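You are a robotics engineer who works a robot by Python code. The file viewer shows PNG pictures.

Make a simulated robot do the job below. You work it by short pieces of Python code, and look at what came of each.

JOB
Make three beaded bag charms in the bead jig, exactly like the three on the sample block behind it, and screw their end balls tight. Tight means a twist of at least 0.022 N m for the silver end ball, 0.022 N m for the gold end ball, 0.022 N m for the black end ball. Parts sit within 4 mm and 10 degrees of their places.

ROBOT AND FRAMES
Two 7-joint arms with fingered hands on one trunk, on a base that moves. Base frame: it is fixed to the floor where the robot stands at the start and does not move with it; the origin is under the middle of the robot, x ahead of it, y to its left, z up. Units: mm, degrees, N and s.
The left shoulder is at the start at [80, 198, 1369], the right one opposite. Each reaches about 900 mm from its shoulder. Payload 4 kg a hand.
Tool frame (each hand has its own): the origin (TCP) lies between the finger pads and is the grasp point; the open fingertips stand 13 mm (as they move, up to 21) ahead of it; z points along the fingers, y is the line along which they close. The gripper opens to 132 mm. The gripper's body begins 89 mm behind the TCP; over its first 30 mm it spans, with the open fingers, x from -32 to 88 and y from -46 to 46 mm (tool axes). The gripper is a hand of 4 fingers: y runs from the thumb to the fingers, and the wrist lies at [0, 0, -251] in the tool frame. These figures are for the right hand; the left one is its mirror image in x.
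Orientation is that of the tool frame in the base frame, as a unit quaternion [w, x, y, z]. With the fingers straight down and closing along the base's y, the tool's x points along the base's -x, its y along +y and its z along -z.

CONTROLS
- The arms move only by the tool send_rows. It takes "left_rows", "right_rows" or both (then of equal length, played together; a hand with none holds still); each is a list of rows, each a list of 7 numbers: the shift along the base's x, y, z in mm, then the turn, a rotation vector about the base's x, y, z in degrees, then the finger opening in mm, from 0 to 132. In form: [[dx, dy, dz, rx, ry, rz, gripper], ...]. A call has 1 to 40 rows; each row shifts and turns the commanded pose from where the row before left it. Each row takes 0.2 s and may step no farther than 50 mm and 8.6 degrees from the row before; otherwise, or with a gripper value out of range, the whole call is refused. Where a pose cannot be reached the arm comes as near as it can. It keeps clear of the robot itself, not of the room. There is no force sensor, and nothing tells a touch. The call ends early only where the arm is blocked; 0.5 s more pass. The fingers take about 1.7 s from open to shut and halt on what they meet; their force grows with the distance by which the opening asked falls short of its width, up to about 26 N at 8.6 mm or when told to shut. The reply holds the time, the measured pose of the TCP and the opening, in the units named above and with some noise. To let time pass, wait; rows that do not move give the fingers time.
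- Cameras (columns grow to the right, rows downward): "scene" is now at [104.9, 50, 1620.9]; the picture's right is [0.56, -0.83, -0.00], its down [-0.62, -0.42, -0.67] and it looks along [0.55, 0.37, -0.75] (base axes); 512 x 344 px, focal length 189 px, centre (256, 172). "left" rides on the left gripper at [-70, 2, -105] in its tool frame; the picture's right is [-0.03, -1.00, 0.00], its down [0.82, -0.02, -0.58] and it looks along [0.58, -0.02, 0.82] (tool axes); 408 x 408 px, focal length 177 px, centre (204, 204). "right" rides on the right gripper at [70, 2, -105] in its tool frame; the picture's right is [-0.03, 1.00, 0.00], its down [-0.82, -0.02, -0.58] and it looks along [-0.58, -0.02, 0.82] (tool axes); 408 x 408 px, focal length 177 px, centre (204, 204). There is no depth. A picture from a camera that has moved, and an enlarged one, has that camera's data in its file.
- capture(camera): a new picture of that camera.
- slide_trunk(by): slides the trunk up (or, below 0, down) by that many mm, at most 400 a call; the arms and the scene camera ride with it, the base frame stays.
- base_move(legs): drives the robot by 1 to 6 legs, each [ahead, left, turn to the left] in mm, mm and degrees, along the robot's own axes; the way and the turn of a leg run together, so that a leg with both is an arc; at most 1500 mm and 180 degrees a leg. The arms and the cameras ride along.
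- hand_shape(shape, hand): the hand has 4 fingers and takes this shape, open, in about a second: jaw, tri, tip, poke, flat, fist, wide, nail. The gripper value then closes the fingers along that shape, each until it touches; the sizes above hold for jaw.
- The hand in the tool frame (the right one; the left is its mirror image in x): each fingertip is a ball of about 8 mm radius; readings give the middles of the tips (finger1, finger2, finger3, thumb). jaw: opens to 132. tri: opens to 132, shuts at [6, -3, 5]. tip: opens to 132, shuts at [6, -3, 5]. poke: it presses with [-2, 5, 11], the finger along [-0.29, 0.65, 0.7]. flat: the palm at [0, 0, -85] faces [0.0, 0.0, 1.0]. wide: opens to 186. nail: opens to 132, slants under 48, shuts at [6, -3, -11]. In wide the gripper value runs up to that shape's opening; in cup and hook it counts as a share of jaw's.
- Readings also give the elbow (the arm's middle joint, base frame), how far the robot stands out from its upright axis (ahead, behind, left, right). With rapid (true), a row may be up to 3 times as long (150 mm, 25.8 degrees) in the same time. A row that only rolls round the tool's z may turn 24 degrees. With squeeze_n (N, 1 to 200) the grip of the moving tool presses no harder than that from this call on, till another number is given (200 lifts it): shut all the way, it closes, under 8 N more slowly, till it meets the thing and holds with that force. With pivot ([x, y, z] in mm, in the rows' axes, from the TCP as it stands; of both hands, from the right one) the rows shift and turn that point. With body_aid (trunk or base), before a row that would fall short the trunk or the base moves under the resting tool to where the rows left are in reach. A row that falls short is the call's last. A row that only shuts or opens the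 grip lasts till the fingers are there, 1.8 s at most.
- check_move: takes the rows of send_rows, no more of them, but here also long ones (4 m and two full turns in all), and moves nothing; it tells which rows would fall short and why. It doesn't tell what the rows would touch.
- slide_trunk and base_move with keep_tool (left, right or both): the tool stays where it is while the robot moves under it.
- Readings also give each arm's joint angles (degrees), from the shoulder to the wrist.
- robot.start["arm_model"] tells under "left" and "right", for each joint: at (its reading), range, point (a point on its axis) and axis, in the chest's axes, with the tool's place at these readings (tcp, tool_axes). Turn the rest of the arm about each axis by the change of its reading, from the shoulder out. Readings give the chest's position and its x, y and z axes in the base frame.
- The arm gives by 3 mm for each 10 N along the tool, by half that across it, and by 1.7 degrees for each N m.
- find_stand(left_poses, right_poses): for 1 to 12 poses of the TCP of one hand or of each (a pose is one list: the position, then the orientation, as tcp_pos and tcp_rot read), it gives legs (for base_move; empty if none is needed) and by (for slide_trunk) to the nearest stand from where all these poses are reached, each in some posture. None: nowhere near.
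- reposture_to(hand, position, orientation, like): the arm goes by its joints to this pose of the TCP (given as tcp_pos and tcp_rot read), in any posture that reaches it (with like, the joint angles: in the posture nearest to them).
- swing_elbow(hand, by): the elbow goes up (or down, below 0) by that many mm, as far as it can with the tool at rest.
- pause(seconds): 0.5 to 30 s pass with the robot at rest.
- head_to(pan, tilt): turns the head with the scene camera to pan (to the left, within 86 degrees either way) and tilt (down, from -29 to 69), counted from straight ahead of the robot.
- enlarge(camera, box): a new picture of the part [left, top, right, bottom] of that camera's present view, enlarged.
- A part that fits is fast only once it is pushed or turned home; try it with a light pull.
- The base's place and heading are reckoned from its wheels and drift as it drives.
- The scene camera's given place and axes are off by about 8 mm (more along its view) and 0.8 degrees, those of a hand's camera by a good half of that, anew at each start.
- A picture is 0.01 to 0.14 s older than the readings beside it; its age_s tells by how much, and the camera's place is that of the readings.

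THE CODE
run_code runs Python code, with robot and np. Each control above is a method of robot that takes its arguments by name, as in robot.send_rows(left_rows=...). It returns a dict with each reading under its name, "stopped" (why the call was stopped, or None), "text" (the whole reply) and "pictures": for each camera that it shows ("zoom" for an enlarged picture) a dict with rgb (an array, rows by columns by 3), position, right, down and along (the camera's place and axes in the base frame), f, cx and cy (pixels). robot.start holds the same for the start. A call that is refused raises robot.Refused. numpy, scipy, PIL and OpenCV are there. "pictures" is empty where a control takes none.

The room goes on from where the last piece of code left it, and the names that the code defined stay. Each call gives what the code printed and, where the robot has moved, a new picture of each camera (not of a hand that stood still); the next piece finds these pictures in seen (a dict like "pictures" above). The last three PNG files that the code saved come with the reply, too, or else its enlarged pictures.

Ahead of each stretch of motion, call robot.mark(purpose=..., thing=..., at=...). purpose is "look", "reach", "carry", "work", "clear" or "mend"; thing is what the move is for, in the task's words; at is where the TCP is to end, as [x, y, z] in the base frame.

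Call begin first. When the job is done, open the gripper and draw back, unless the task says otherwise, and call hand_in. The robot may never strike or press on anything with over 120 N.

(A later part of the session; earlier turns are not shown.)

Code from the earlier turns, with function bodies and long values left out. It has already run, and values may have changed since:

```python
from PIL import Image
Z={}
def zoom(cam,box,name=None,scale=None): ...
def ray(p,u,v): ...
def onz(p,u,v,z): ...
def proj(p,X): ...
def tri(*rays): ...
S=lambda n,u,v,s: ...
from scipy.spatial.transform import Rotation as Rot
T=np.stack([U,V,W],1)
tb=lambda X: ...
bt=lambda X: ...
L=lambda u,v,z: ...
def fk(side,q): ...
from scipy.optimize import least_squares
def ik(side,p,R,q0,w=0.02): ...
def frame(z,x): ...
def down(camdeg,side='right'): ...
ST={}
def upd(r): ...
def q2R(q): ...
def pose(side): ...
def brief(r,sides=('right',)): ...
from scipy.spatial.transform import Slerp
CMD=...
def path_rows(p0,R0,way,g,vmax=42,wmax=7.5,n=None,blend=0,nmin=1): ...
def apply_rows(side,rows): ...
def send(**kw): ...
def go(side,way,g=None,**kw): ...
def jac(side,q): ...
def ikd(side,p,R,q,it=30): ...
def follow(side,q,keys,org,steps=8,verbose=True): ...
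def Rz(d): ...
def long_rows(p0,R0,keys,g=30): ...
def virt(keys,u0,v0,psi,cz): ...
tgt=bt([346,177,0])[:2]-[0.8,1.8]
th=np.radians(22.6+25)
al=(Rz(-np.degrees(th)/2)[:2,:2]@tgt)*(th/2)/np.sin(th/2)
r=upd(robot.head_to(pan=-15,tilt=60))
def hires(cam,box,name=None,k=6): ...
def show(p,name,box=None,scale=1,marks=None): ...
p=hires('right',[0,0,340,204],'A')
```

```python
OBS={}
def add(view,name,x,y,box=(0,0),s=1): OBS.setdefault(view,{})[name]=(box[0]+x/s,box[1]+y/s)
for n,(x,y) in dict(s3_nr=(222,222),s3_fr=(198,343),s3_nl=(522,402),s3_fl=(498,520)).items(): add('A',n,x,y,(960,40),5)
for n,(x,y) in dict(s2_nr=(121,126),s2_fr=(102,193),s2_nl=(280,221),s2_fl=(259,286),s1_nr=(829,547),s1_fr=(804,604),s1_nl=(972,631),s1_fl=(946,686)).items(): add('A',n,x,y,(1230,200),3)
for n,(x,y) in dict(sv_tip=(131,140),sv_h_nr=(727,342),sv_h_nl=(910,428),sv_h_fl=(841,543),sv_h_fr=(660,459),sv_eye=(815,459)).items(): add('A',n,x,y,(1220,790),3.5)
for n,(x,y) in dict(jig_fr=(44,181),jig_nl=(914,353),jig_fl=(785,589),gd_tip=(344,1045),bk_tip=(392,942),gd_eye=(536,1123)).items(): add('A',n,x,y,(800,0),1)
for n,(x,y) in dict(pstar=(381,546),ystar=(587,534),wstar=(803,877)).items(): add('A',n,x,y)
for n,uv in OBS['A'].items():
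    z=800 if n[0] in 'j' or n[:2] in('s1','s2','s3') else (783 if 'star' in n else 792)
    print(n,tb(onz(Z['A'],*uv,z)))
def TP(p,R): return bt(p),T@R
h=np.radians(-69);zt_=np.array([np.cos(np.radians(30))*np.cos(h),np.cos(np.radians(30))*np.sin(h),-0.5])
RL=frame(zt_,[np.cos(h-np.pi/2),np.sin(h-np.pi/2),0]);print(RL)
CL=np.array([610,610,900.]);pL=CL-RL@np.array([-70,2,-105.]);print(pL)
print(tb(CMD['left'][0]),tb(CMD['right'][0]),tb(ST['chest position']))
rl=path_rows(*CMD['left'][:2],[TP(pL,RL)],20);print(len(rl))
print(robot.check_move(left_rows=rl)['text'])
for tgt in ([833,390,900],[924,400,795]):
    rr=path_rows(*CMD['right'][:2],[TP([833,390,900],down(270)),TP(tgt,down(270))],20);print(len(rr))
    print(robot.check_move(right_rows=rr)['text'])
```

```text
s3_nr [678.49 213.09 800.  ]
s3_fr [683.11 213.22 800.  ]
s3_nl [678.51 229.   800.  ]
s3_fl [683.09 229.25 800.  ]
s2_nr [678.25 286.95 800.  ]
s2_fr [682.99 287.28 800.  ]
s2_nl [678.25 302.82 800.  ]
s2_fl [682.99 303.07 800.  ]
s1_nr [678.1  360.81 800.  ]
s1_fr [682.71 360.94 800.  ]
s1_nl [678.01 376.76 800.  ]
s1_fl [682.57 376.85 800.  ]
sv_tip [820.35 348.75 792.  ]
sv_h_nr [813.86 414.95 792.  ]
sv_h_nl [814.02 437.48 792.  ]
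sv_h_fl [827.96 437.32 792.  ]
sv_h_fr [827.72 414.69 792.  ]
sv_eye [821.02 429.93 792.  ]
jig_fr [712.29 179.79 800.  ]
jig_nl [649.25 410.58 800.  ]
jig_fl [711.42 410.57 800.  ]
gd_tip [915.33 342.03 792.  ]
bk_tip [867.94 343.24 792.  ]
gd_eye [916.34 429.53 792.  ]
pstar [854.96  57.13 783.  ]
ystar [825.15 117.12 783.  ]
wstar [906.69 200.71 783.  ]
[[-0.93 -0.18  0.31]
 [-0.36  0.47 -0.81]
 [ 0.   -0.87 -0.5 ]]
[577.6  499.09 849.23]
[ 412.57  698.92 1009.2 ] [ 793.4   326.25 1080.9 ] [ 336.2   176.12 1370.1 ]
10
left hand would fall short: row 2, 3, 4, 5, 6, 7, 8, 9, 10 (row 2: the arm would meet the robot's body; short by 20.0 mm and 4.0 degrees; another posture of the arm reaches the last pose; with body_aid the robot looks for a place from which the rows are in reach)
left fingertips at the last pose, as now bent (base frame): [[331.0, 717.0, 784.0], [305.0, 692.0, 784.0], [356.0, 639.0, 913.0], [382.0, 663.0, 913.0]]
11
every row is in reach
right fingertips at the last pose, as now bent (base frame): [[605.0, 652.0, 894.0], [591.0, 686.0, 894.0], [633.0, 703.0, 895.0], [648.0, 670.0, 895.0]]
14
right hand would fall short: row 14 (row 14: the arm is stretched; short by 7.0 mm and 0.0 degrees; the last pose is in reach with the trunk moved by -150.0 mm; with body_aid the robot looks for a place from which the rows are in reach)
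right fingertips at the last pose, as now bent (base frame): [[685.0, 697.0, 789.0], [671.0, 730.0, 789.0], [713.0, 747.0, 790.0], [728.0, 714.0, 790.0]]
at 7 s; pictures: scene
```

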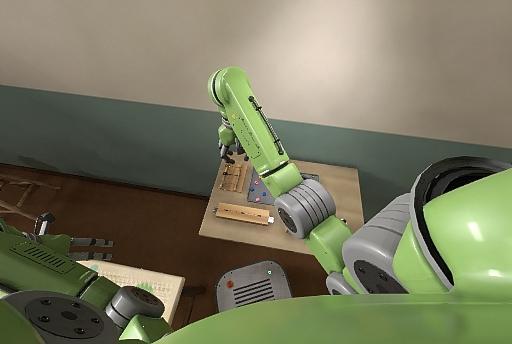

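```python
robot.mark(purpose='reach',thing='silver rod',at=list(map(float,CMD['right'][0]-[0,0,45])))
r=upd(robot.slide_trunk(by=-45));brief(r,('right','left'));print(r['robot x, y, heading'],r['chest axes'])
for s in('left','right'):
    p,R=pose(s);CMD[s]=[p,R,CMD[s][2]]
CL=np.array([596,600,900.]);pL=CL-RL@np.array([-70,2,-105.]);print(pL)
R0=T.T@CMD['left'][1]
for wp in (None,[450,720,900],[480,740,930],[450,780,930]):
    way=([TP(wp,Slerp([0,1],Rot.from_matrix([R0,RL]))(0.3).as_matrix())] if wp else [])+[TP(pL,RL)]
    rl=path_rows(*CMD['left'][:2],way,20,blend=1.5)
    print(wp,len(rl),robot.check_move(left_rows=rl)['text'][:200])
follow('left',ST['left_joint angles'],[('obs',Rz(-25)@(pL-[336,176,0]),Rz(-25)@RL)],np.array([0,0,1325.]))
```

```text
t 8.4 stopped None chest [243.3, 290.7, 1326.6]
right [607.3, 604.6, 1035.7] [0.001, -0.404, 0.915, -0.002] open 28.5 q [-19.1, -12.4, 94.4, 36.3, 104.7, 165.0, 33.8]
   tips [[17.7, 23.2, 5.9], [-18.1, 22.8, 6.1], [-17.7, -21.7, 4.8], [18.1, -23.3, 5.0]]
left [111.1, 802.8, 964.3] [0.0, -0.405, 0.914, -0.001] open 131.8 q [48.9, -40.4, 85.8, 72.6, 106.0, 163.7, 147.1]
   tips [[-17.4, 74.0, 4.5], [18.1, 73.9, 4.9], [17.8, -73.6, 5.6], [-17.4, -74.1, 5.8]]
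[244.1, 285.3, 47.6] [[0.6715, 0.741, -0.0011], [-0.741, 0.6715, -0.0006], [0.0003, 0.0012, 1.0]]
[563.6  489.09 849.23]
None 10 left hand would fall short: row 2, 3, 4, 5, 6, 7, 8, 9, 10 (row 2: the arm would meet the robot's body; short by 27.0 mm and 6.0 degrees; another posture of the arm reaches the last pose; with body_ai
[450, 720, 900] 11 every row is in reach
left fingertips at the last pose, as now bent (base frame): [[324.0, 703.0, 784.0], [298.0, 678.0, 784.0], [349.0, 625.0, 912.0], [375.0, 649.0, 912.0]]
[480, 740, 930] 11 every row is in reach
left fingertips at the last pose, as now bent (base frame): [[324.0, 703.0, 785.0], [297.0, 678.0, 785.0], [349.0, 624.0, 913.0], [375.0, 649.0, 913.0]]
[450, 780, 930] 12 every row is in reach
left fingertips at the last pose, as now bent (base frame): [[324.0, 703.0, 784.0], [298.0, 678.0, 784.0], [349.0, 625.0, 913.0], [375.0, 650.0, 913.0]]
  obs        [ 37. -28.  66.  41. 155. 162. 164.] worst 1.8 end 0.0 elbow [ 120.  228. -257.]
at 8 s; pictures: scene, right, left
```

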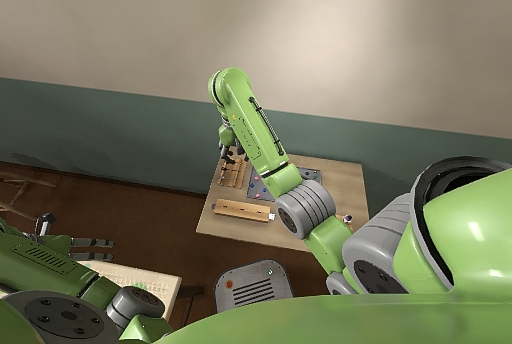

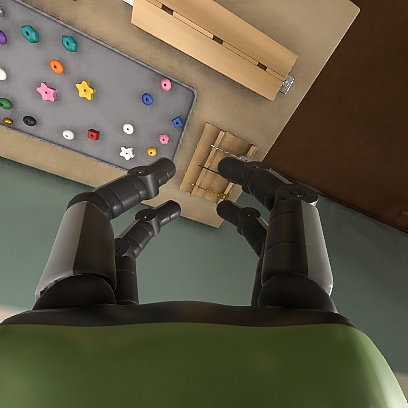

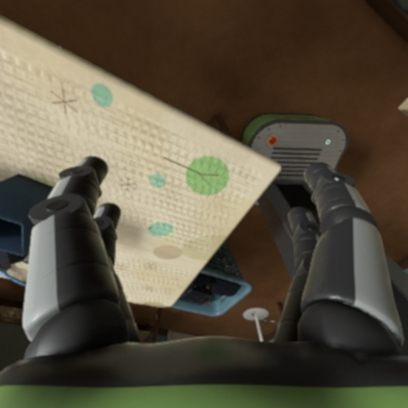

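```python
def go2(wayR,gR,wayL,gL,**kw):
    a=path_rows(*CMD['right'][:2],wayR,gR,**kw);b=path_rows(*CMD['left'][:2],wayL,gL,**kw)
    n=max(len(a),len(b))
    a=path_rows(*CMD['right'][:2],wayR,gR,n=n,**kw);b=path_rows(*CMD['left'][:2],wayL,gL,n=n,**kw)
    return a,b
pit=np.radians(40);h=np.radians(-69)
RL=frame([np.cos(pit)*np.cos(h),np.cos(pit)*np.sin(h),-np.sin(pit)],[np.cos(h-np.pi/2),np.sin(h-np.pi/2),0])
CL=np.array([596,585,900.]);pL=CL-RL@np.array([-70,2,-105.]);print(pL)
wayL=[TP([480,720,920],Slerp([0,1],Rot.from_matrix([R0,RL]))(0.3).as_matrix()),TP(pL,RL)]
wayR=[TP([820,378,885],down(270))]
a,b=go2(wayR,22,wayL,20,blend=1.5)
c=robot.check_move(right_rows=a,left_rows=b);print(c['text'])
if 'every row is in reach' in c['text'] and 'short' not in c['text']:
    robot.mark(purpose='reach',thing='silver rod',at=list(map(float,wayR[0][0])))
    upd(robot.hand_shape(shape='jaw',hand='right'))
    r=send(right_rows=a,left_rows=b);brief(r,('right','left'))
    print(CMD['right'][0],CMD['left'][0])
```

```text
[559.94 483.62 834.04]
every row is in reach
left fingertips at the last pose, as now bent (base frame): [[315.0, 705.0, 776.0], [289.0, 680.0, 776.0], [355.0, 611.0, 889.0], [381.0, 636.0, 889.0]]
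right fingertips at the last pose, as now bent (base frame): [[598.0, 637.0, 879.0], [584.0, 671.0, 879.0], [626.0, 688.0, 880.0], [640.0, 655.0, 880.0]]
t 12.8 stopped None chest [242.2, 291.8, 1324.3]
right [610.5, 662.4, 885.0] [0.003, 0.832, -0.555, -0.002] open 21.3 q [-21.2, 1.0, 63.2, 36.5, 136.0, 125.6, 2.2]
   tips [[17.4, 19.5, 6.0], [-18.2, 18.8, 5.5], [-18.4, -19.0, 5.2], [18.3, -18.8, 4.5]]
left [331.3, 660.1, 838.2] [0.157, -0.338, 0.842, -0.391] open 19.1 q [33.5, -30.9, 55.4, 64.2, 152.7, 159.4, 172.7]
   tips [[-18.6, 18.2, 5.3], [17.7, 17.8, 5.4], [17.7, -18.1, 5.6], [-17.5, -18.5, 5.0]]
[611.77 664.1  885.  ] [331.08 661.67 834.04]
at 13 s; pictures: scene, right, left
```

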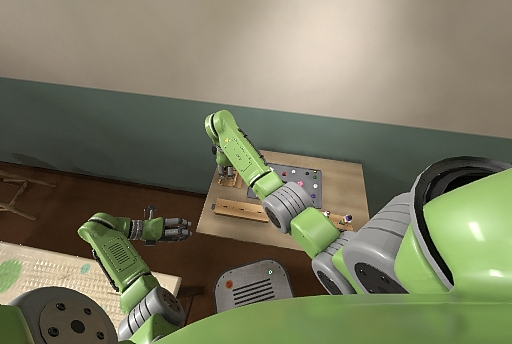

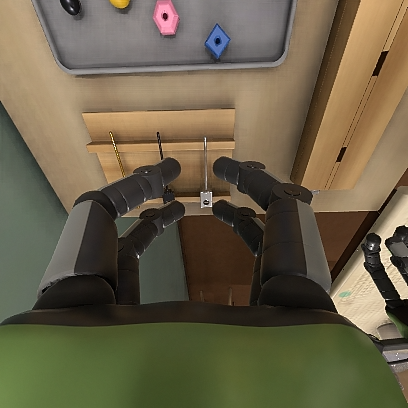

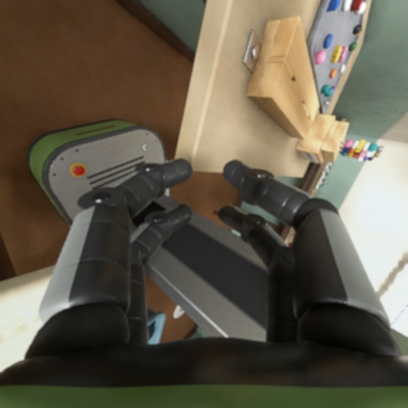

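```python
for i in range(4):
    r=upd(robot.pause(seconds=0.5));print(r['clock'],r['chest position'],r['right_tcp_pos'],r['right_tcp_rot'],r['left_tcp_pos'],r['right_fingertips'],r['right_opening'])
p=hires('right',[68,0,408,272],'B')
print(p['position'],p['rgb'].shape)
show('B','B1',(0,0,1224,1400),0.85);show('B','B2',(1224,0,2040,1300),0.9)
p=hires('left',[204,0,408,204],'LB');show('LB','LB1')
```

```text
13.3 [242.3, 292.2, 1324.3] [611.6, 662.0, 885.0] [0.003, 0.832, -0.555, -0.002] [331.3, 660.4, 838.0] [[17.4, 19.5, 6.0], [-18.2, 18.8, 5.5], [-18.4, -19.0, 5.2], [18.3, -18.8, 4.5]] 21.3
13.8 [242.2, 292.1, 1324.3] [611.6, 661.9, 885.1] [0.003, 0.832, -0.555, -0.002] [331.3, 660.3, 838.1] [[17.4, 19.5, 6.0], [-18.2, 18.8, 5.5], [-18.4, -19.0, 5.2], [18.3, -18.8, 4.5]] 21.3
14.3 [242.2, 292.0, 1324.3] [611.6, 661.9, 885.1] [0.003, 0.832, -0.555, -0.002] [331.3, 660.3, 838.1] [[17.4, 19.5, 6.0], [-18.2, 18.8, 5.5], [-18.4, -19.0, 5.2], [18.3, -18.8, 4.5]] 21.3
14.9 [242.2, 292.0, 1324.3] [611.6, 661.9, 885.1] [0.003, 0.832, -0.555, -0.002] [331.3, 660.3, 838.1] [[17.4, 19.5, 6.0], [-18.2, 18.8, 5.5], [-18.4, -19.0, 5.2], [18.3, -18.8, 4.5]] 21.3
[635.6 597.8 990.3] (1632, 2040, 3)
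at 15 s; pictures: scene, B1.png, B2.png, LB1.png
```

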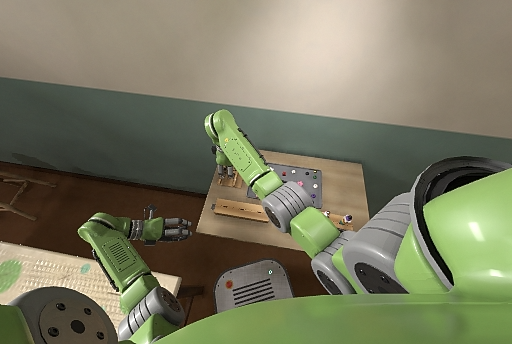

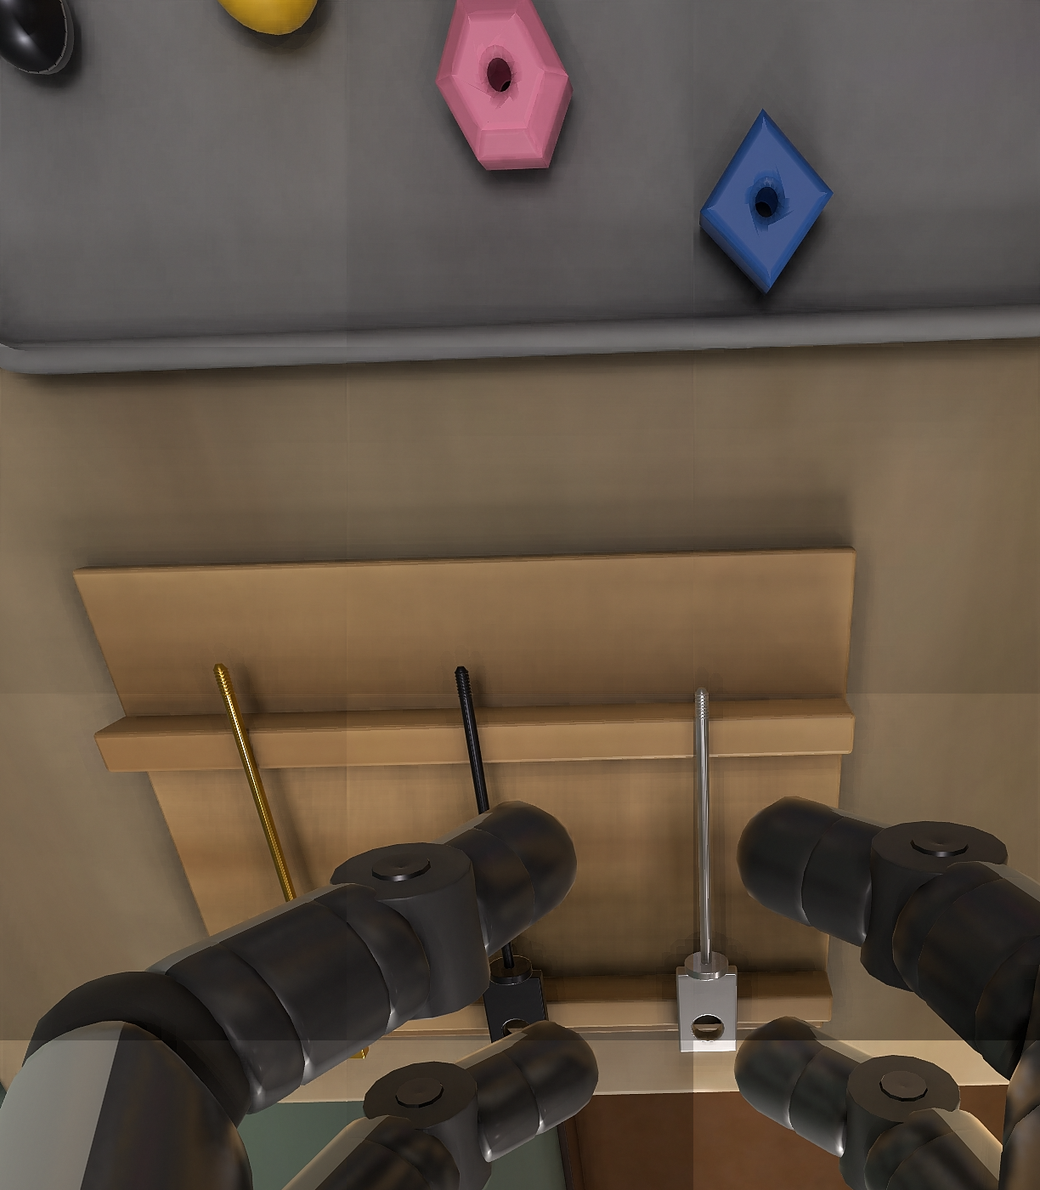

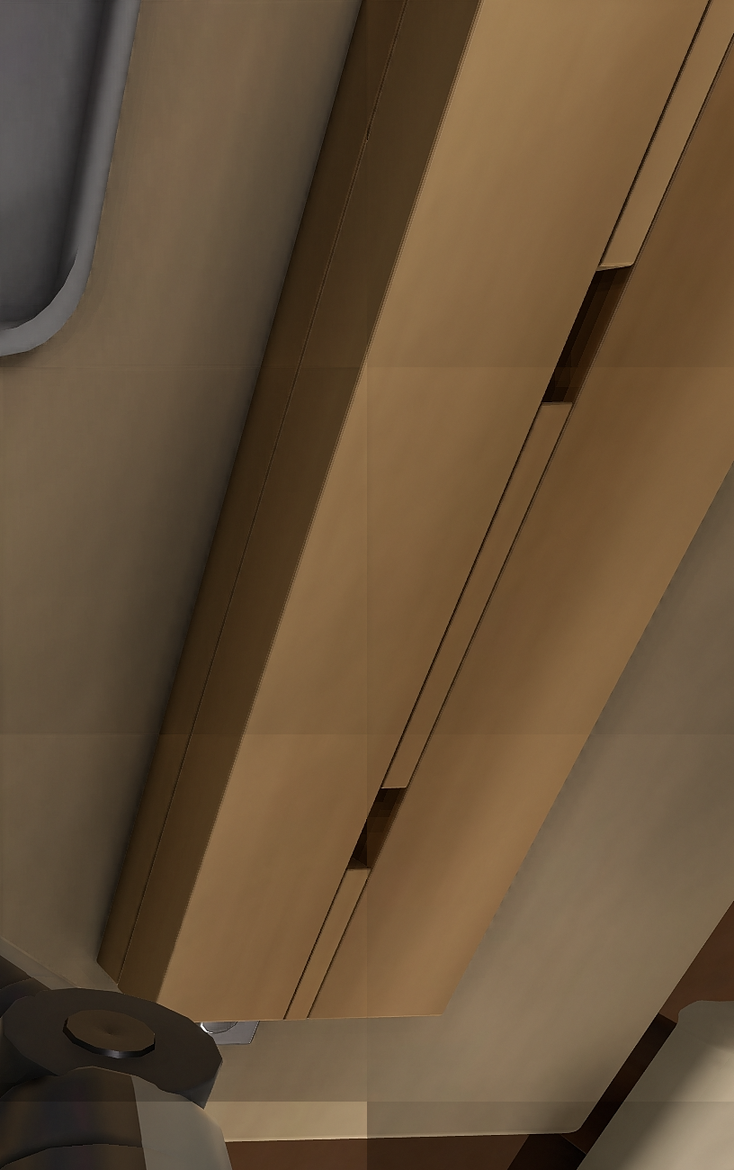

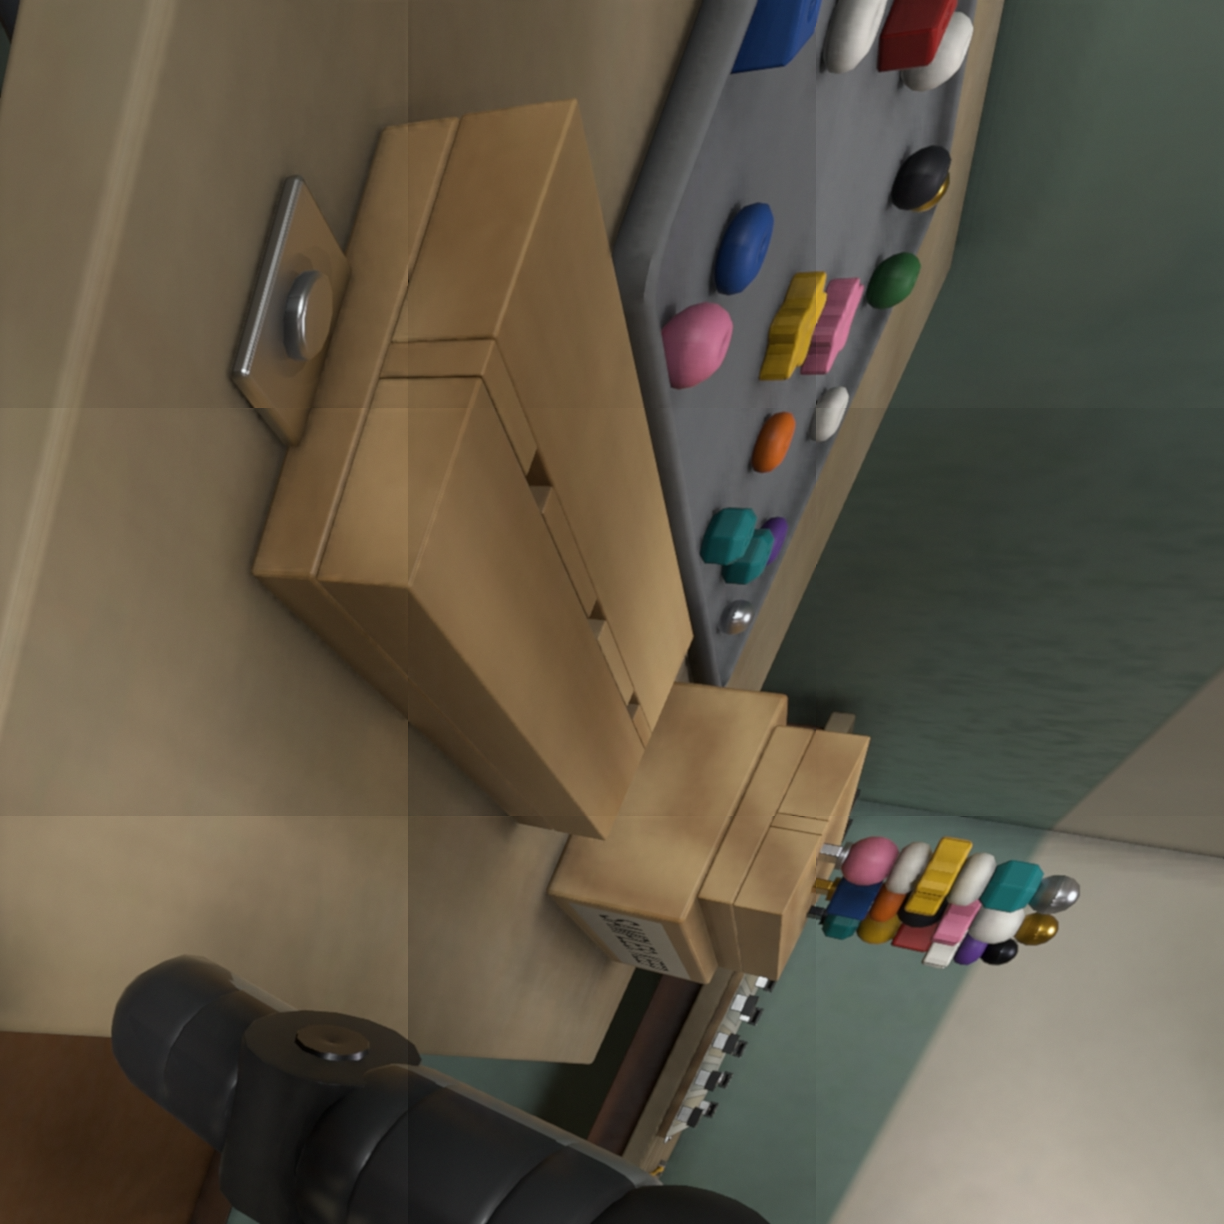

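```python
def montage(view,pts,name,half=20,s=6,cols=5):
    from PIL import ImageDraw
    p=Z[view] if isinstance(view,str) else view
    im=Image.fromarray(p['rgb']);n=len(pts);w=2*half*s
    M=Image.new('RGB',(min(n,cols)*(w+4),((n+cols-1)//cols)*(w+4)))
    for i,(k,(u,v)) in enumerate(pts.items()):
        x0,y0=int(round(u))-half,int(round(v))-half
        c=np.array(im.crop((x0,y0,x0+2*half,y0+2*half)).resize((w,w),Image.BICUBIC)).astype(float)
        c=Image.fromarray(np.clip(c*min(2.5,235/max(np.percentile(c,99.5),1)),0,255).astype(np.uint8))
        d=ImageDraw.Draw(c);x,y=(u-x0)*s,(v-y0)*s
        for a,b in((-14,-4),(4,14)):
            d.line([x+a,y,x+b,y],fill=(0,255,0));d.line([x,y+a,x,y+b],fill=(0,255,0))
        d.text((3,3),k,fill=(0,255,255))
        M.paste(c,((i%cols)*(w+4),(i//cols)*(w+4)))
    M.save(name+'.png')
for n,(x,y) in dict(sv_tip=(701,688),bk_tip=(461,667),gd_tip=(219,664),sv_h_nr=(736,967),sv_h_nl=(736,1050),sv_h_fl=(680,1051),sv_h_fr=(677,967),sv_eye=(708,1027),rack_nr=(853,548),rack_fr=(75,570)).items(): add('B',n,x,y,(0,0),0.85)
for n,(x,y) in dict(s2_nr=(633,264),s2_fr=(599,268),s2_nl=(572,403),s2_fl=(541,403),s1_nr=(408,787),s1_fr=(382,789),s1_nl=(370,868),s1_fl=(347,868),jig_nl=(444,1014)).items(): add('B',n,x,y,(1224,0),0.9)
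for n,(x,y) in dict(rack_nr=(437,706),rack_fr=(288,1076)).items(): add('A',n,x,y,(800,0),1)
montage('B',OBS['B'],'mB');montage('A',{k:OBS['A'][k] for k in OBS['B']},'mA')
show('LB','LB2',(480,400,720,760),3.5)
```

```text
at 15 s; pictures: mB.png, mA.png, LB2.png
```

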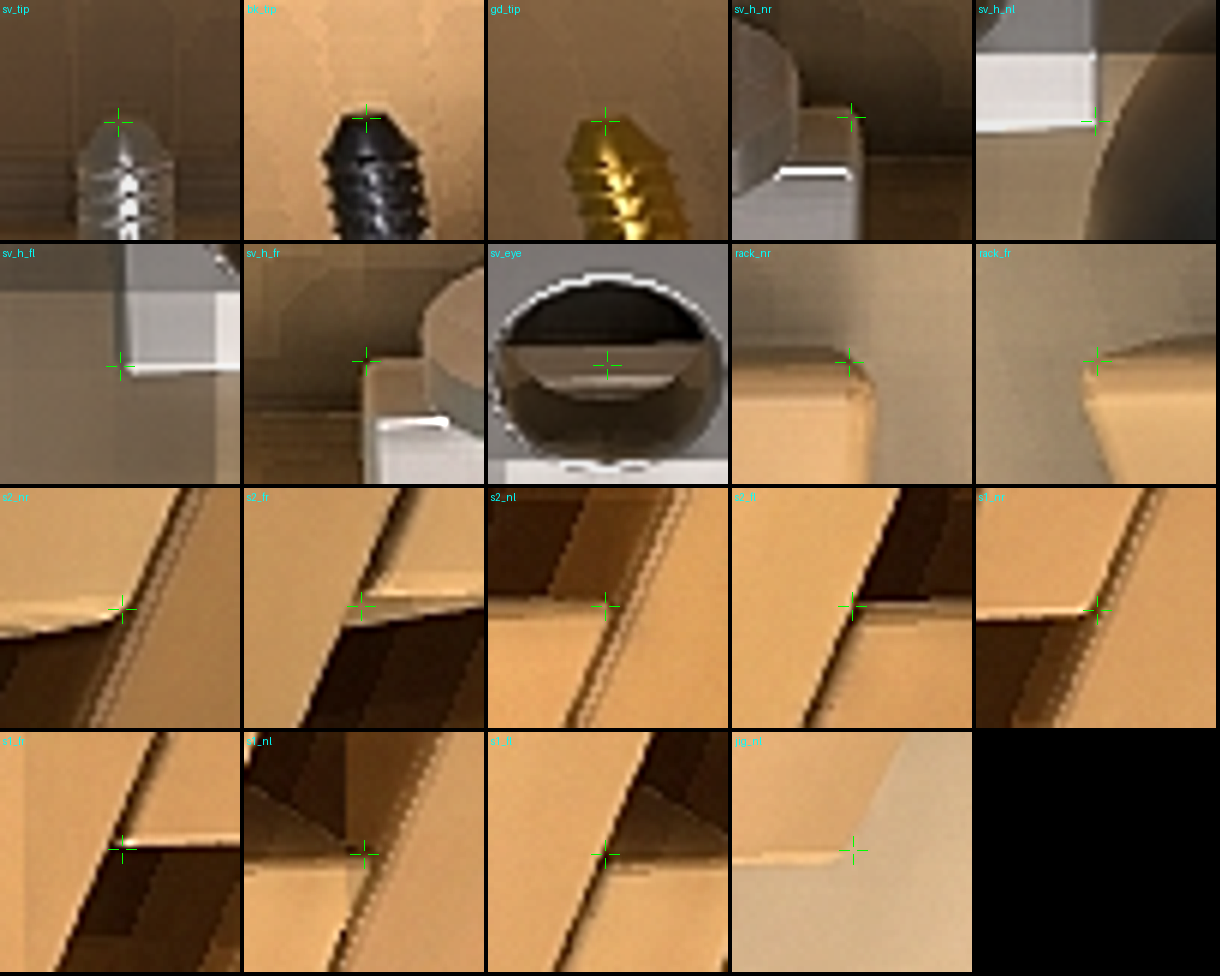

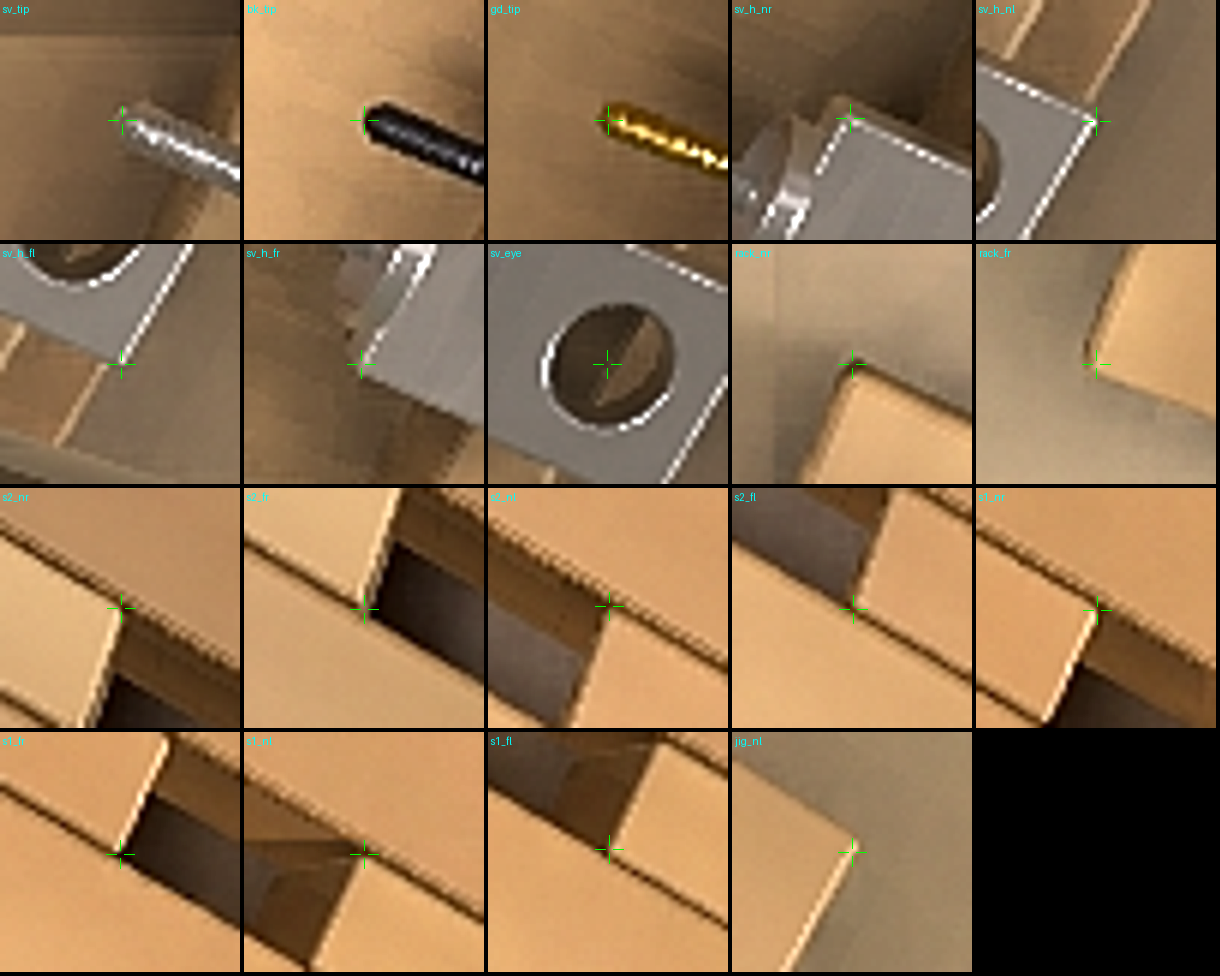

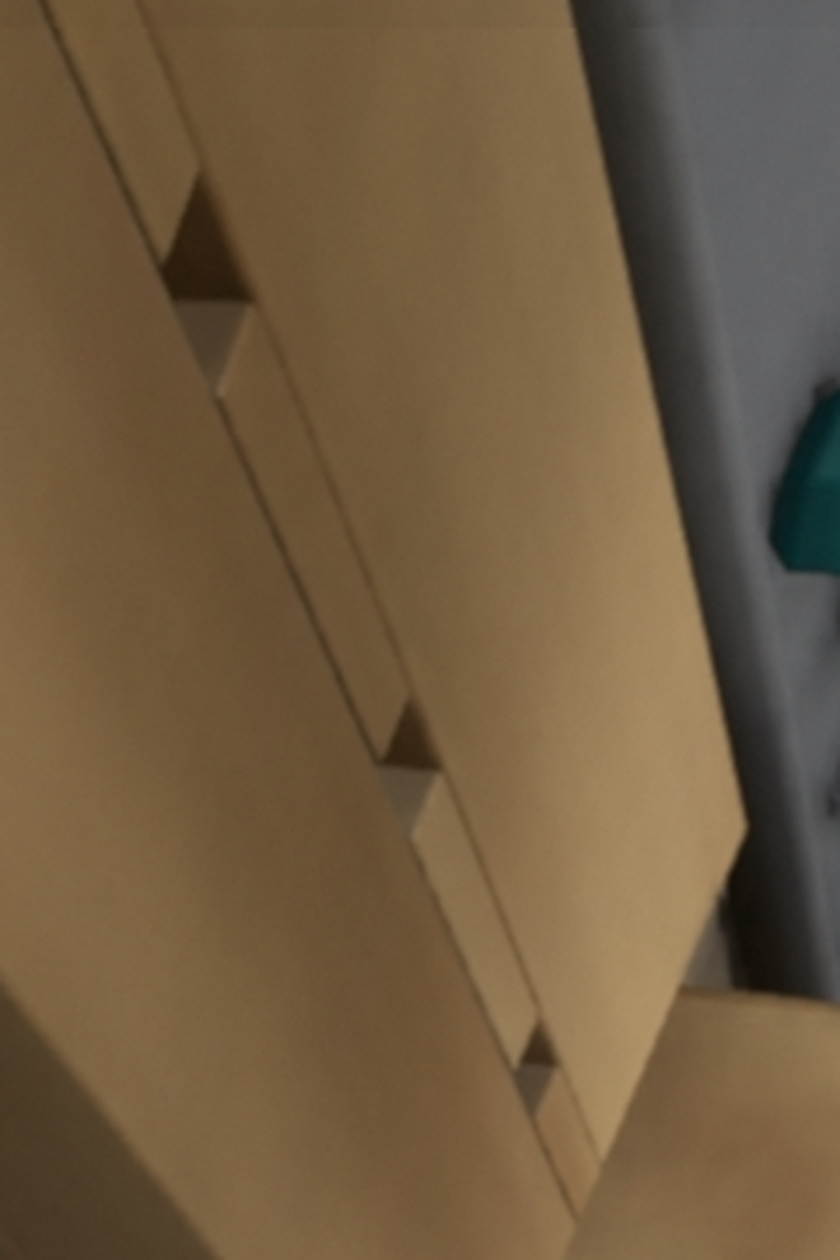

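```python
import cv2
from scipy.ndimage import map_coordinates,gaussian_filter
def nudge(view,n,dx,dy): u,v=OBS[view][n];OBS[view][n]=(u+dx/6,v+dy/6)
nudge('B','sv_h_nr',0,57);nudge('B','sv_h_fr',12,62);nudge('B','rack_nr',12,34);nudge('B','rack_fr',-5,34);nudge('B','sv_h_fl',8,6);nudge('B','sv_tip',6,0)
nudge('B','s1_nl',8,10);nudge('B','s1_fl',-2,8);nudge('B','jig_nl',-8,10);nudge('B','s2_fr',4,-8);nudge('B','s1_fr',0,-5);nudge('A','rack_nr',2,12);nudge('B','sv_eye',0,5)
for n,(x,y) in dict(s1_nl=(162,270),s1_fl=(201,171),s1_fr=(255,302),s1_nr=(219,398),s2_nl=(381,764),s2_fl=(412,697),s2_fr=(443,771),s2_nr=(413,838),s3_nl=(516,1068),s3_fl=(539,1019),s3_fr=(557,1066),s3_nr=(536,1117),jig_fr=(748,828)).items(): add('LB',n,x,y,(480,400),3.5)
for n,(x,y) in dict(jig_fl=(576,100),jig_nl=(412,586),jig_nr=(605,838)).items(): add('LB',n,x,y)
def edgefit(p,c,r,a0=0,a1=360,win=8,n=40,arcs=None,sig=1.0):
    """fit a sphere outline (cone) in a picture; angles in image degrees (0=right, 90=down). returns centre pixel, half angle, edge pts"""
    if isinstance(p,str):p=Z[p]
    x0,y0=int(max(0,c[0]-r*1.6-win-5)),int(max(0,c[1]-r*1.6-win-5))
    sub=p['rgb'][y0:int(c[1]+r*1.6+win+5),x0:int(c[0]+r*1.6+win+5)].astype(float)
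    sub=np.sqrt(gaussian_filter(sub,(sig,sig,0))+4)
    arcs=arcs or [(a0,a1)]
    angs=np.radians(np.concatenate([np.linspace(a,b,max(4,int(n*(b-a)/sum(y-x for x,y in arcs)))) for a,b in arcs]))
    cam=lambda uv:(lambda d:d/np.linalg.norm(d,axis=-1,keepdims=True))(np.stack([(uv[...,0]-p['cx'])/p['f'],(uv[...,1]-p['cy'])/p['f'],np.ones(uv.shape[:-1])],-1))
    ax=cam(np.array(c,float));c=np.array(c,float)
    tang=np.array([-(c[1]-p['cy']),c[0]-p['cx']]);tang=tang/np.linalg.norm(tang)
    ha=np.arccos(cam(c+tang*r)@ax)
    for it in range(3):
        pts=[];w_=win if it==0 else max(2.5,win/2.5)
        for a in angs:
            d=np.array([np.cos(a),np.sin(a)]);tt=np.arange(0.3*r,1.9*r,0.25)
            t0=tt[np.argmin(np.abs(np.arccos(np.clip(cam(c+tt[:,None]*d)@ax,-1,1))-ha))]
            t=np.arange(t0-w_,t0+w_,0.25);xy=c+t[:,None]*d
            pr=np.stack([map_coordinates(sub[...,k],[xy[:,1]-y0-0.5,xy[:,0]-x0-0.5],order=1,mode='nearest') for k in range(3)],1)
            g=np.linalg.norm(pr[4:]-pr[:-4],axis=1);pts.append(c+t[np.argmax(g)+2]*d)
        pts=np.array(pts);D=cam(pts)
        f=lambda x:(np.arccos(np.clip(D@cam(x[:2]),-1,1))-x[2]/p['f'])*p['f']
        s=least_squares(f,[c[0],c[1],ha*p['f']],loss='cauchy',f_scale=0.7)
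        c=s.x[:2];ha=s.x[2]/p['f'];ax=cam(c)
    return c,ha,pts,np.median(np.abs(s.fun))
for nm,c,r_,arc in [('thumb',(516,861),60,(-100,55)),('f1',(797,857),60,(115,280)),('f3',(547,1071),51,(-95,50)),('f2',(786,1068),51,(120,275))]:
    cc,ha,pts,res=edgefit('B',np.array(c)/0.85,r_/0.85,*arc);print(nm,cc,'dist for r=8',8/np.sin(ha),res)
    OBS['B']['T_'+nm]=tuple(cc)
p=Z['B'];P,R=p['tcp']
print('mount',R.T@(p['position']-P),[R.T@p[k] for k in('right','down','along')])
for i,nm in enumerate(['f1','f2','f3','thumb']):
    X=P+R@np.array(p['tips'][i]);print(nm,proj(p,X),np.linalg.norm(X-p['position']))
```

```text
thumb [ 610.25 1013.39] dist for r=8 132.23683091790684 0.4526156822877986
f1 [ 934.96 1007.48] dist for r=8 130.53458158348806 0.5310977484856835
f3 [ 643.93 1263.06] dist for r=8 145.73065440843646 0.44206584575331553
f2 [ 923.66 1258.23] dist for r=8 145.8722449007441 0.41013583413761545
mount [  68.4     3.22 -105.18] [array([-0.02,  1.  ,  0.  ]), array([-0.82, -0.02, -0.58]), array([-0.58, -0.02,  0.82])]
f1 [ 973.21 1022.  ] 123.39788385038202
f2 [ 951.85 1273.99] 141.39476657626327
f3 [ 665.53 1281.68] 142.1684668865076
thumb [ 631.81 1027.58] 122.57502685144121
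at 15 s; pictures: none, as the robot has not moved
```

```python
def mount(p,P,R): return R.T@(np.array(p['position'])-P),np.array([R.T@np.array(p[k]) for k in('right','down','along')])
np.set_printoptions(precision=4)
s0=robot.start
for s in('right','left'):
    print(s,*mount(s0['pictures'][s],np.array(s0[s+'_tcp_pos']),q2R(s0[s+'_tcp_rot'])))
for v in('A','B','LB'): print(v,*mount(Z[v],*Z[v]['tcp']))
np.set_printoptions(precision=2)
for i in range(3):
    c=robot.capture(camera='right');print(c.keys(),c['pictures']['right']['position'],c['pictures']['right']['along']*1000)
    r=upd(robot.pause(seconds=0.5));print(r['right_tcp_pos'],r['right_joint angles'])
def fkw(side,r):
    P,R,_,_=fk(side,r[side+'_joint angles']);C=np.array(r['chest axes']).T
    return np.array(r['chest position'])+C@P
print(fkw('right',ST),np.array(ST['chest axes']))
```

```text
right [  69.5    1.8 -103.2] [[-0.027   0.9997  0.0004]
 [-0.8169 -0.0218 -0.5762]
 [-0.576  -0.0158  0.8173]]
left [ -68.4    2.4 -103.6] [[-0.0241 -0.9997 -0.0009]
 [ 0.8162 -0.0192 -0.5774]
 [ 0.5772 -0.0147  0.8164]]
A [  70.8915   -0.1583 -103.5155] [[-0.024   0.9998 -0.0025]
 [-0.8165 -0.021  -0.5769]
 [-0.5769 -0.0118  0.8168]]
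B [  68.4016    3.2205 -105.1794] [[-0.0242  0.9997  0.002 ]
 [-0.8166 -0.0185 -0.5769]
 [-0.5767 -0.0156  0.8168]]
LB [ -69.2409    4.0791 -105.0403] [[-0.0276 -0.9996  0.0007]
 [ 0.8165 -0.023  -0.5769]
 [ 0.5767 -0.0154  0.8169]]
dict_keys(['stopped', 'text', 'taken', 'pictures']) [635.6 597.8 990.3] [-212.5  536.2 -816.9]
[611.6, 661.9, 885.1] [-21.3, 1.2, 63.1, 36.3, 136.0, 125.7, 2.2]
dict_keys(['stopped', 'text', 'taken', 'pictures']) [635.6 597.8 990.3] [-212.6  536.2 -816.9]
[611.6, 661.9, 885.1] [-21.3, 1.2, 63.1, 36.3, 136.0, 125.7, 2.2]
dict_keys(['stopped', 'text', 'taken', 'pictures']) [635.6 597.8 990.3] [-212.5  536.2 -816.9]
[611.6, 661.9, 885.1] [-21.3, 1.2, 63.1, 36.3, 136.0, 125.7, 2.2]
[610.08 660.71 885.87] [[ 0.67  0.74 -0.  ]
 [-0.74  0.67 -0.  ]
 [ 0.    0.    1.  ]]
at 16 s; pictures: scene
```

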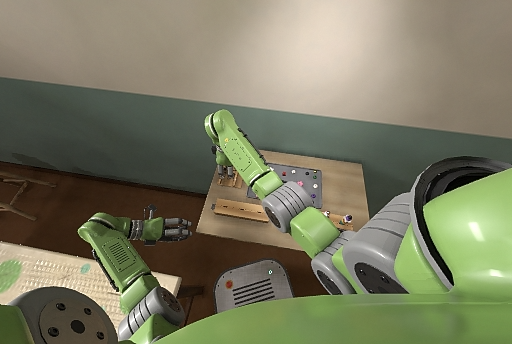

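```python
for k in list(OBS['B']):
    if k.startswith('T_'): OBS['B'].pop(k)
M0R=Rot.from_matrix(np.array([[-0.0252,0.9997,0.0],[-0.8167,-0.0204,-0.5767],[-0.5766,-0.0145,0.8169]]).T).as_matrix()  # columns: right, down, along in tool frame
M0p=np.array([69.7,1.9,-104.6])
def camRt(p): return Rot.from_matrix(np.stack([p['right'],p['down'],p['along']],1)).as_matrix(),np.array(p['position'],float)
def hand(p):
    if isinstance(p,str):p=Z[p]
    Rc,t=camRt(p);R=Rc@M0R.T;return t-R@M0p,R
TOOLOBS=[('B',(772.6,1010.4),(18,0,5)),('B',(783.8,1260.6),(-18,0,5))]
def corr(p,d):
    Rc,t=camRt(p);return Rc@Rot.from_rotvec(np.radians(d[3:])).as_matrix(),t+Rc@d[:3]
def pj(p,Rc,t,X):
    d=(np.array(X)-t)@Rc;return np.stack([p['cx']+p['f']*d[...,0]/d[...,2],p['cy']+p['f']*d[...,1]/d[...,2]],-1)
PT={};DEL={'right':np.zeros(6),'left':np.zeros(6)};DV={}
def BA(sv=0.4,sr=0.04,verbose=True,level=()):
    views=list(OBS);names=[n for n in sorted({n for v in views for n in OBS[v]}) if sum(n in OBS[v] for v in views)>=2]
    x0=[DEL['right'],DEL['left']]+[DV.get(v,np.zeros(6)) for v in views]
    for n in names: x0.append(PT[n] if n in PT else tri(*[ray(Z[v],*OBS[v][n]) for v in views if n in OBS[v]])[0])
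    x0=np.concatenate(x0);nv=len(views);ix={n:i for i,n in enumerate(names)}
    ob={v:([ix[n] for n in OBS[v] if n in ix],np.array([OBS[v][n] for n in OBS[v] if n in ix])) for v in views}
    def f(x,parts=False):
        D={'right':x[:6],'left':x[6:12]};X=x[12+6*nv:].reshape(-1,3);res=[];pv={}
        for i,v in enumerate(views):
            d=x[12+6*i:18+6*i];p=Z[v];Rc,t=corr(p,D[p['cam']]+d)
            if len(ob[v][0]):
                e=pj(p,Rc,t,X[ob[v][0]])-ob[v][1];pv[v]=e;res.append(e.ravel()/1.0)
            res.append(d/([sv]*3+[sr]*3))
        for v,uv,Xt in TOOLOBS:
            p=Z[v];Rc,t=corr(p,D['right']);P,R=hand(p);e=pj(p,Rc,t,P+R@np.array(Xt,float))-uv;pv[v+str(Xt)]=e[None];res.append(e/4)
        for grp in level:
            zz=X[[ix[n] for n in grp if n in ix],2];res.append((zz-zz.mean())/0.2)
        res+=[x[:6]/([3]*3+[0.4]*3),x[6:12]/([3]*3+[0.4]*3)]
        return pv if parts else np.concatenate(res)
    s=least_squares(f,x0,loss='soft_l1',f_scale=1.5);x=s.x
    C=np.linalg.inv(s.jac.T@s.jac);sd=np.sqrt(np.diag(C))
    DEL['right'],DEL['left']=x[:6],x[6:12]
    for i,v in enumerate(views):DV[v]=x[12+6*i:18+6*i]
    for n in names:PT[n]=x[12+6*nv:].reshape(-1,3)[ix[n]]
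    print('dR',x[:6],'sd',sd[:6]);print('dL',x[6:12])
    for v,e in f(x,True).items(): print(v,'rms %.2f max %.1f'%(np.sqrt((e**2).mean()),np.abs(e).max()),DV.get(v,e[0]))
    if verbose:
        for n in names: print(n,tb(PT[n]),sd[12+6*nv+3*ix[n]:][:3])
JIGTOP=['jig_fl','jig_fr','jig_nl','jig_nr']+[f's{i}_{a}{b}' for i in(1,2,3) for a in'nf' for b in'lr']
BA(level=[JIGTOP])
```

```text
dR [ 3.72  4.58 -6.22  0.39  0.38 -0.07] sd [0.71 0.56 1.71 0.14 0.23 0.24]
dL [-0.42  0.56  0.28 -0.08  0.18  0.02]
A rms 0.39 max 1.2 [ 0.2  -0.12  0.02  0.01  0.02 -0.  ]
B rms 0.41 max 1.8 [-0.18 -0.06 -0.15 -0.   -0.01  0.  ]
LB rms 0.81 max 2.4 [-0.01  0.01  0.   -0.    0.    0.  ]
B(18, 0, 5) rms 3.47 max 4.9 [0.13 4.91]
B(-18, 0, 5) rms 0.87 max 1.2 [ 0.33 -1.19]
bk_tip [854.72 345.39 822.5 ] [0.77 1.29 3.47]
gd_tip [901.14 344.93 817.61] [2.08 2.18 5.45]
jig_fl [707.5  408.64 829.33] [0.65 0.88 1.36]
jig_fr [709.14 190.58 829.5 ] [1.06 1.16 1.36]
jig_nl [648.4  408.03 829.58] [0.7  0.98 1.36]
rack_fr [925.19 330.11 812.32] [3.1  2.27 6.07]
rack_nr [781.08 330.31 805.13] [0.64 0.83 2.02]
s1_fl [680.24 376.29 829.4 ] [0.64 0.88 1.36]
s1_fr [680.41 361.39 829.43] [0.64 0.88 1.35]
s1_nl [675.89 376.38 829.42] [0.64 0.89 1.35]
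s1_nr [676.02 361.25 829.46] [0.65 0.89 1.35]
s2_fl [680.92 306.54 829.41] [0.73 0.9  1.35]
s2_fr [680.94 291.71 829.48] [0.76 0.91 1.35]
s2_nl [676.54 306.58 829.43] [0.74 0.91 1.35]
s2_nr [676.59 291.49 829.46] [0.78 0.92 1.35]
s3_fl [681.25 237.02 829.45] [0.93 1.04 1.36]
s3_fr [681.46 221.92 829.34] [0.98 1.08 1.36]
s3_nl [677.17 236.78 829.46] [0.94 1.04 1.36]
s3_nr [677.24 221.76 829.4 ] [0.99 1.08 1.36]
sv_eye [810.31 426.72 822.1 ] [0.67 1.08 1.92]
sv_h_fl [816.83 433.8  821.72] [0.69 1.13 1.96]
sv_h_fr [816.76 412.49 821.9 ] [0.64 1.07 1.98]
sv_h_nl [803.69 433.97 821.28] [0.7  1.08 1.91]
sv_h_nr [803.79 412.78 821.66] [0.64 1.02 1.9 ]
sv_tip [810.58 350.68 819.96] [0.58 0.93 2.21]
at 16 s; pictures: none, as the robot has not moved
```

```python
import inspect
Z['r0']['cam']='right'
for nm,c,r_,arc,Xt in [('thumb',(232,428),32,(-110,40),(18,-74,5)),('f1',(755,418),32,(140,290),(18,74,5)),('f3',(274,530),27,(-100,50),(-18,-74,5)),('f2',(721,525),27,(130,270),(-18,74,5))]:
    cc,ha,pts,res=edgefit('r0',np.array(c)/2.5,r_/2.5,*arc,win=2.5,sig=0.5);print(nm,cc,8/np.sin(ha),res)
    p=Z['r0'];Rc,t=corr(p,DEL['right']);P,R=hand(p);print('   pred',pj(p,Rc,t,P+R@np.array(Xt,float)),np.linalg.norm(P+R@np.array(Xt,float)-t))
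BA(level=[JIGTOP,['rack_fr','rack_nr'],['bk_tip','gd_tip','sv_tip'],['sv_eye','sv_h_fl','sv_h_fr','sv_h_nl','sv_h_nr']])
def C(v):
    p=Z[v] if isinstance(v,str) else v
    Rc,t=corr(p,DEL[p['cam']]+(DV.get(v,0) if isinstance(v,str) else 0))
    q=dict(p);q.update(position=t,right=Rc[:,0],down=Rc[:,1],along=Rc[:,2]);return q
print('jig foot',tb(tri(ray(C('LB'),385,128),(PT['jig_fl'],np.array([0,0,1.])))[0]),tb(tri(ray(C('LB'),254,573),(PT['jig_nl'],np.array([0,0,1.])))[0]))
print('table corner',tb(onz(C('B'),1224+580/0.9,1131/0.9,799)))
print('hand B',tb(hand('B')[0]),tb(ST['right_tcp_pos']),tb(CMD['right'][0]),'left',tb(ST['left_tcp_pos']))
# rail and shank in B
for n,(x,y) in dict(rail_a=(852,714),rail_b=(852,751),rail_c=(96,735),rail_d=(109,771)).items(): print(n,tb(onz(C('B'),x/0.85,y/0.85,818.5)))
for n,(x,y) in dict(shank_end=(706,962),shank_l=(696,850),shank_r=(710,850),collar_l=(686,964),collar_r=(727,964)).items(): print(n,tb(onz(C('B'),x/0.85,y/0.85,820)))
```

```text
thumb [ 94.08 170.31] 153.5565440003072 0.15379918614439725
   pred [ 93.03 171.4 ] 150.82863259654377
f1 [301.59 167.53] 141.19129873196067 0.17925241431016464
   pred [301.51 167.04] 145.2171104170932
f3 [110.28 211.72] 160.59179376851097 0.266337987338066
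   pred [109.44 211.61] 166.582930525635
f2 [289.88 210.37] 138.05215279823707 0.28716984322387806
   pred [288.64 208.18] 161.51967523944455
dR [ 3.62  4.51 -6.18  0.37  0.41 -0.05] sd [0.71 0.55 1.71 0.13 0.23 0.24]
dL [-0.34  0.54  0.26 -0.07  0.18  0.02]
A rms 0.45 max 1.2 [ 0.18 -0.16  0.    0.01  0.02 -0.01]
B rms 0.42 max 1.8 [-0.21 -0.03 -0.14 -0.   -0.01  0.01]
LB rms 0.81 max 2.4 [-0.01  0.01  0.   -0.    0.    0.  ]
B(18, 0, 5) rms 3.50 max 4.9 [0.41 4.93]
B(-18, 0, 5) rms 0.91 max 1.2 [ 0.57 -1.16]
bk_tip [855.31 345.92 820.22] [0.66 1.02 2.15]
gd_tip [899.88 344.49 820.21] [0.91 1.15 2.15]
jig_fl [707.54 408.69 829.42] [0.65 0.88 1.35]
jig_fr [709.22 190.74 829.58] [1.06 1.15 1.36]
jig_nl [648.46 408.09 829.67] [0.69 0.97 1.35]
rack_fr [929.2  330.97 805.49] [1.1  1.16 2.01]
rack_nr [781.14 330.36 805.47] [0.64 0.83 1.99]
s1_fl [680.3  376.35 829.48] [0.63 0.88 1.35]
s1_fr [680.47 361.45 829.51] [0.64 0.88 1.35]
s1_nl [675.95 376.45 829.5 ] [0.64 0.89 1.35]
s1_nr [676.08 361.32 829.54] [0.65 0.89 1.35]
s2_fl [680.99 306.62 829.48] [0.73 0.9  1.34]
s2_fr [681.03 291.79 829.56] [0.76 0.91 1.34]
s2_nl [676.62 306.66 829.51] [0.73 0.9  1.34]
s2_nr [676.67 291.57 829.53] [0.77 0.91 1.34]
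s3_fl [681.34 237.14 829.53] [0.93 1.03 1.35]
s3_fr [681.54 222.05 829.42] [0.98 1.07 1.35]
s3_nl [677.26 236.9  829.54] [0.93 1.03 1.35]
s3_nr [677.33 221.89 829.48] [0.99 1.07 1.35]
sv_eye [810.36 427.03 821.71] [0.66 0.96 1.7 ]
sv_h_fl [816.87 433.9  821.7 ] [0.67 0.98 1.7 ]
sv_h_fr [816.81 412.67 821.7 ] [0.63 0.94 1.7 ]
sv_h_nl [803.71 433.82 821.68] [0.68 0.97 1.7 ]
sv_h_nr [803.82 412.84 821.7 ] [0.63 0.93 1.7 ]
sv_tip [810.61 350.7  820.21] [0.58 0.93 2.14]
jig foot [707.53 408.69 802.36] [648.41 408.08 802.62]
table corner [565.62 462.51 799.  ]
hand B [817.83 377.35 885.7 ] [819.   376.04 885.1 ] [820. 378. 885.] left [559.61 482.28 838.1 ]
rail_a [781.57 356.59 818.5 ]
rail_b [781.   363.75 818.5 ]
rail_c [928.65 357.25 818.5 ]
rail_d [928.88 364.32 818.5 ]
shank_end [810.54 410.23 820.  ]
shank_l [812.32 383.22 820.  ]
shank_r [809.38 383.29 820.  ]
collar_l [815.08 410.63 820.  ]
collar_r [805.79 410.87 820.  ]
at 16 s; pictures: none, as the robot has not moved
```

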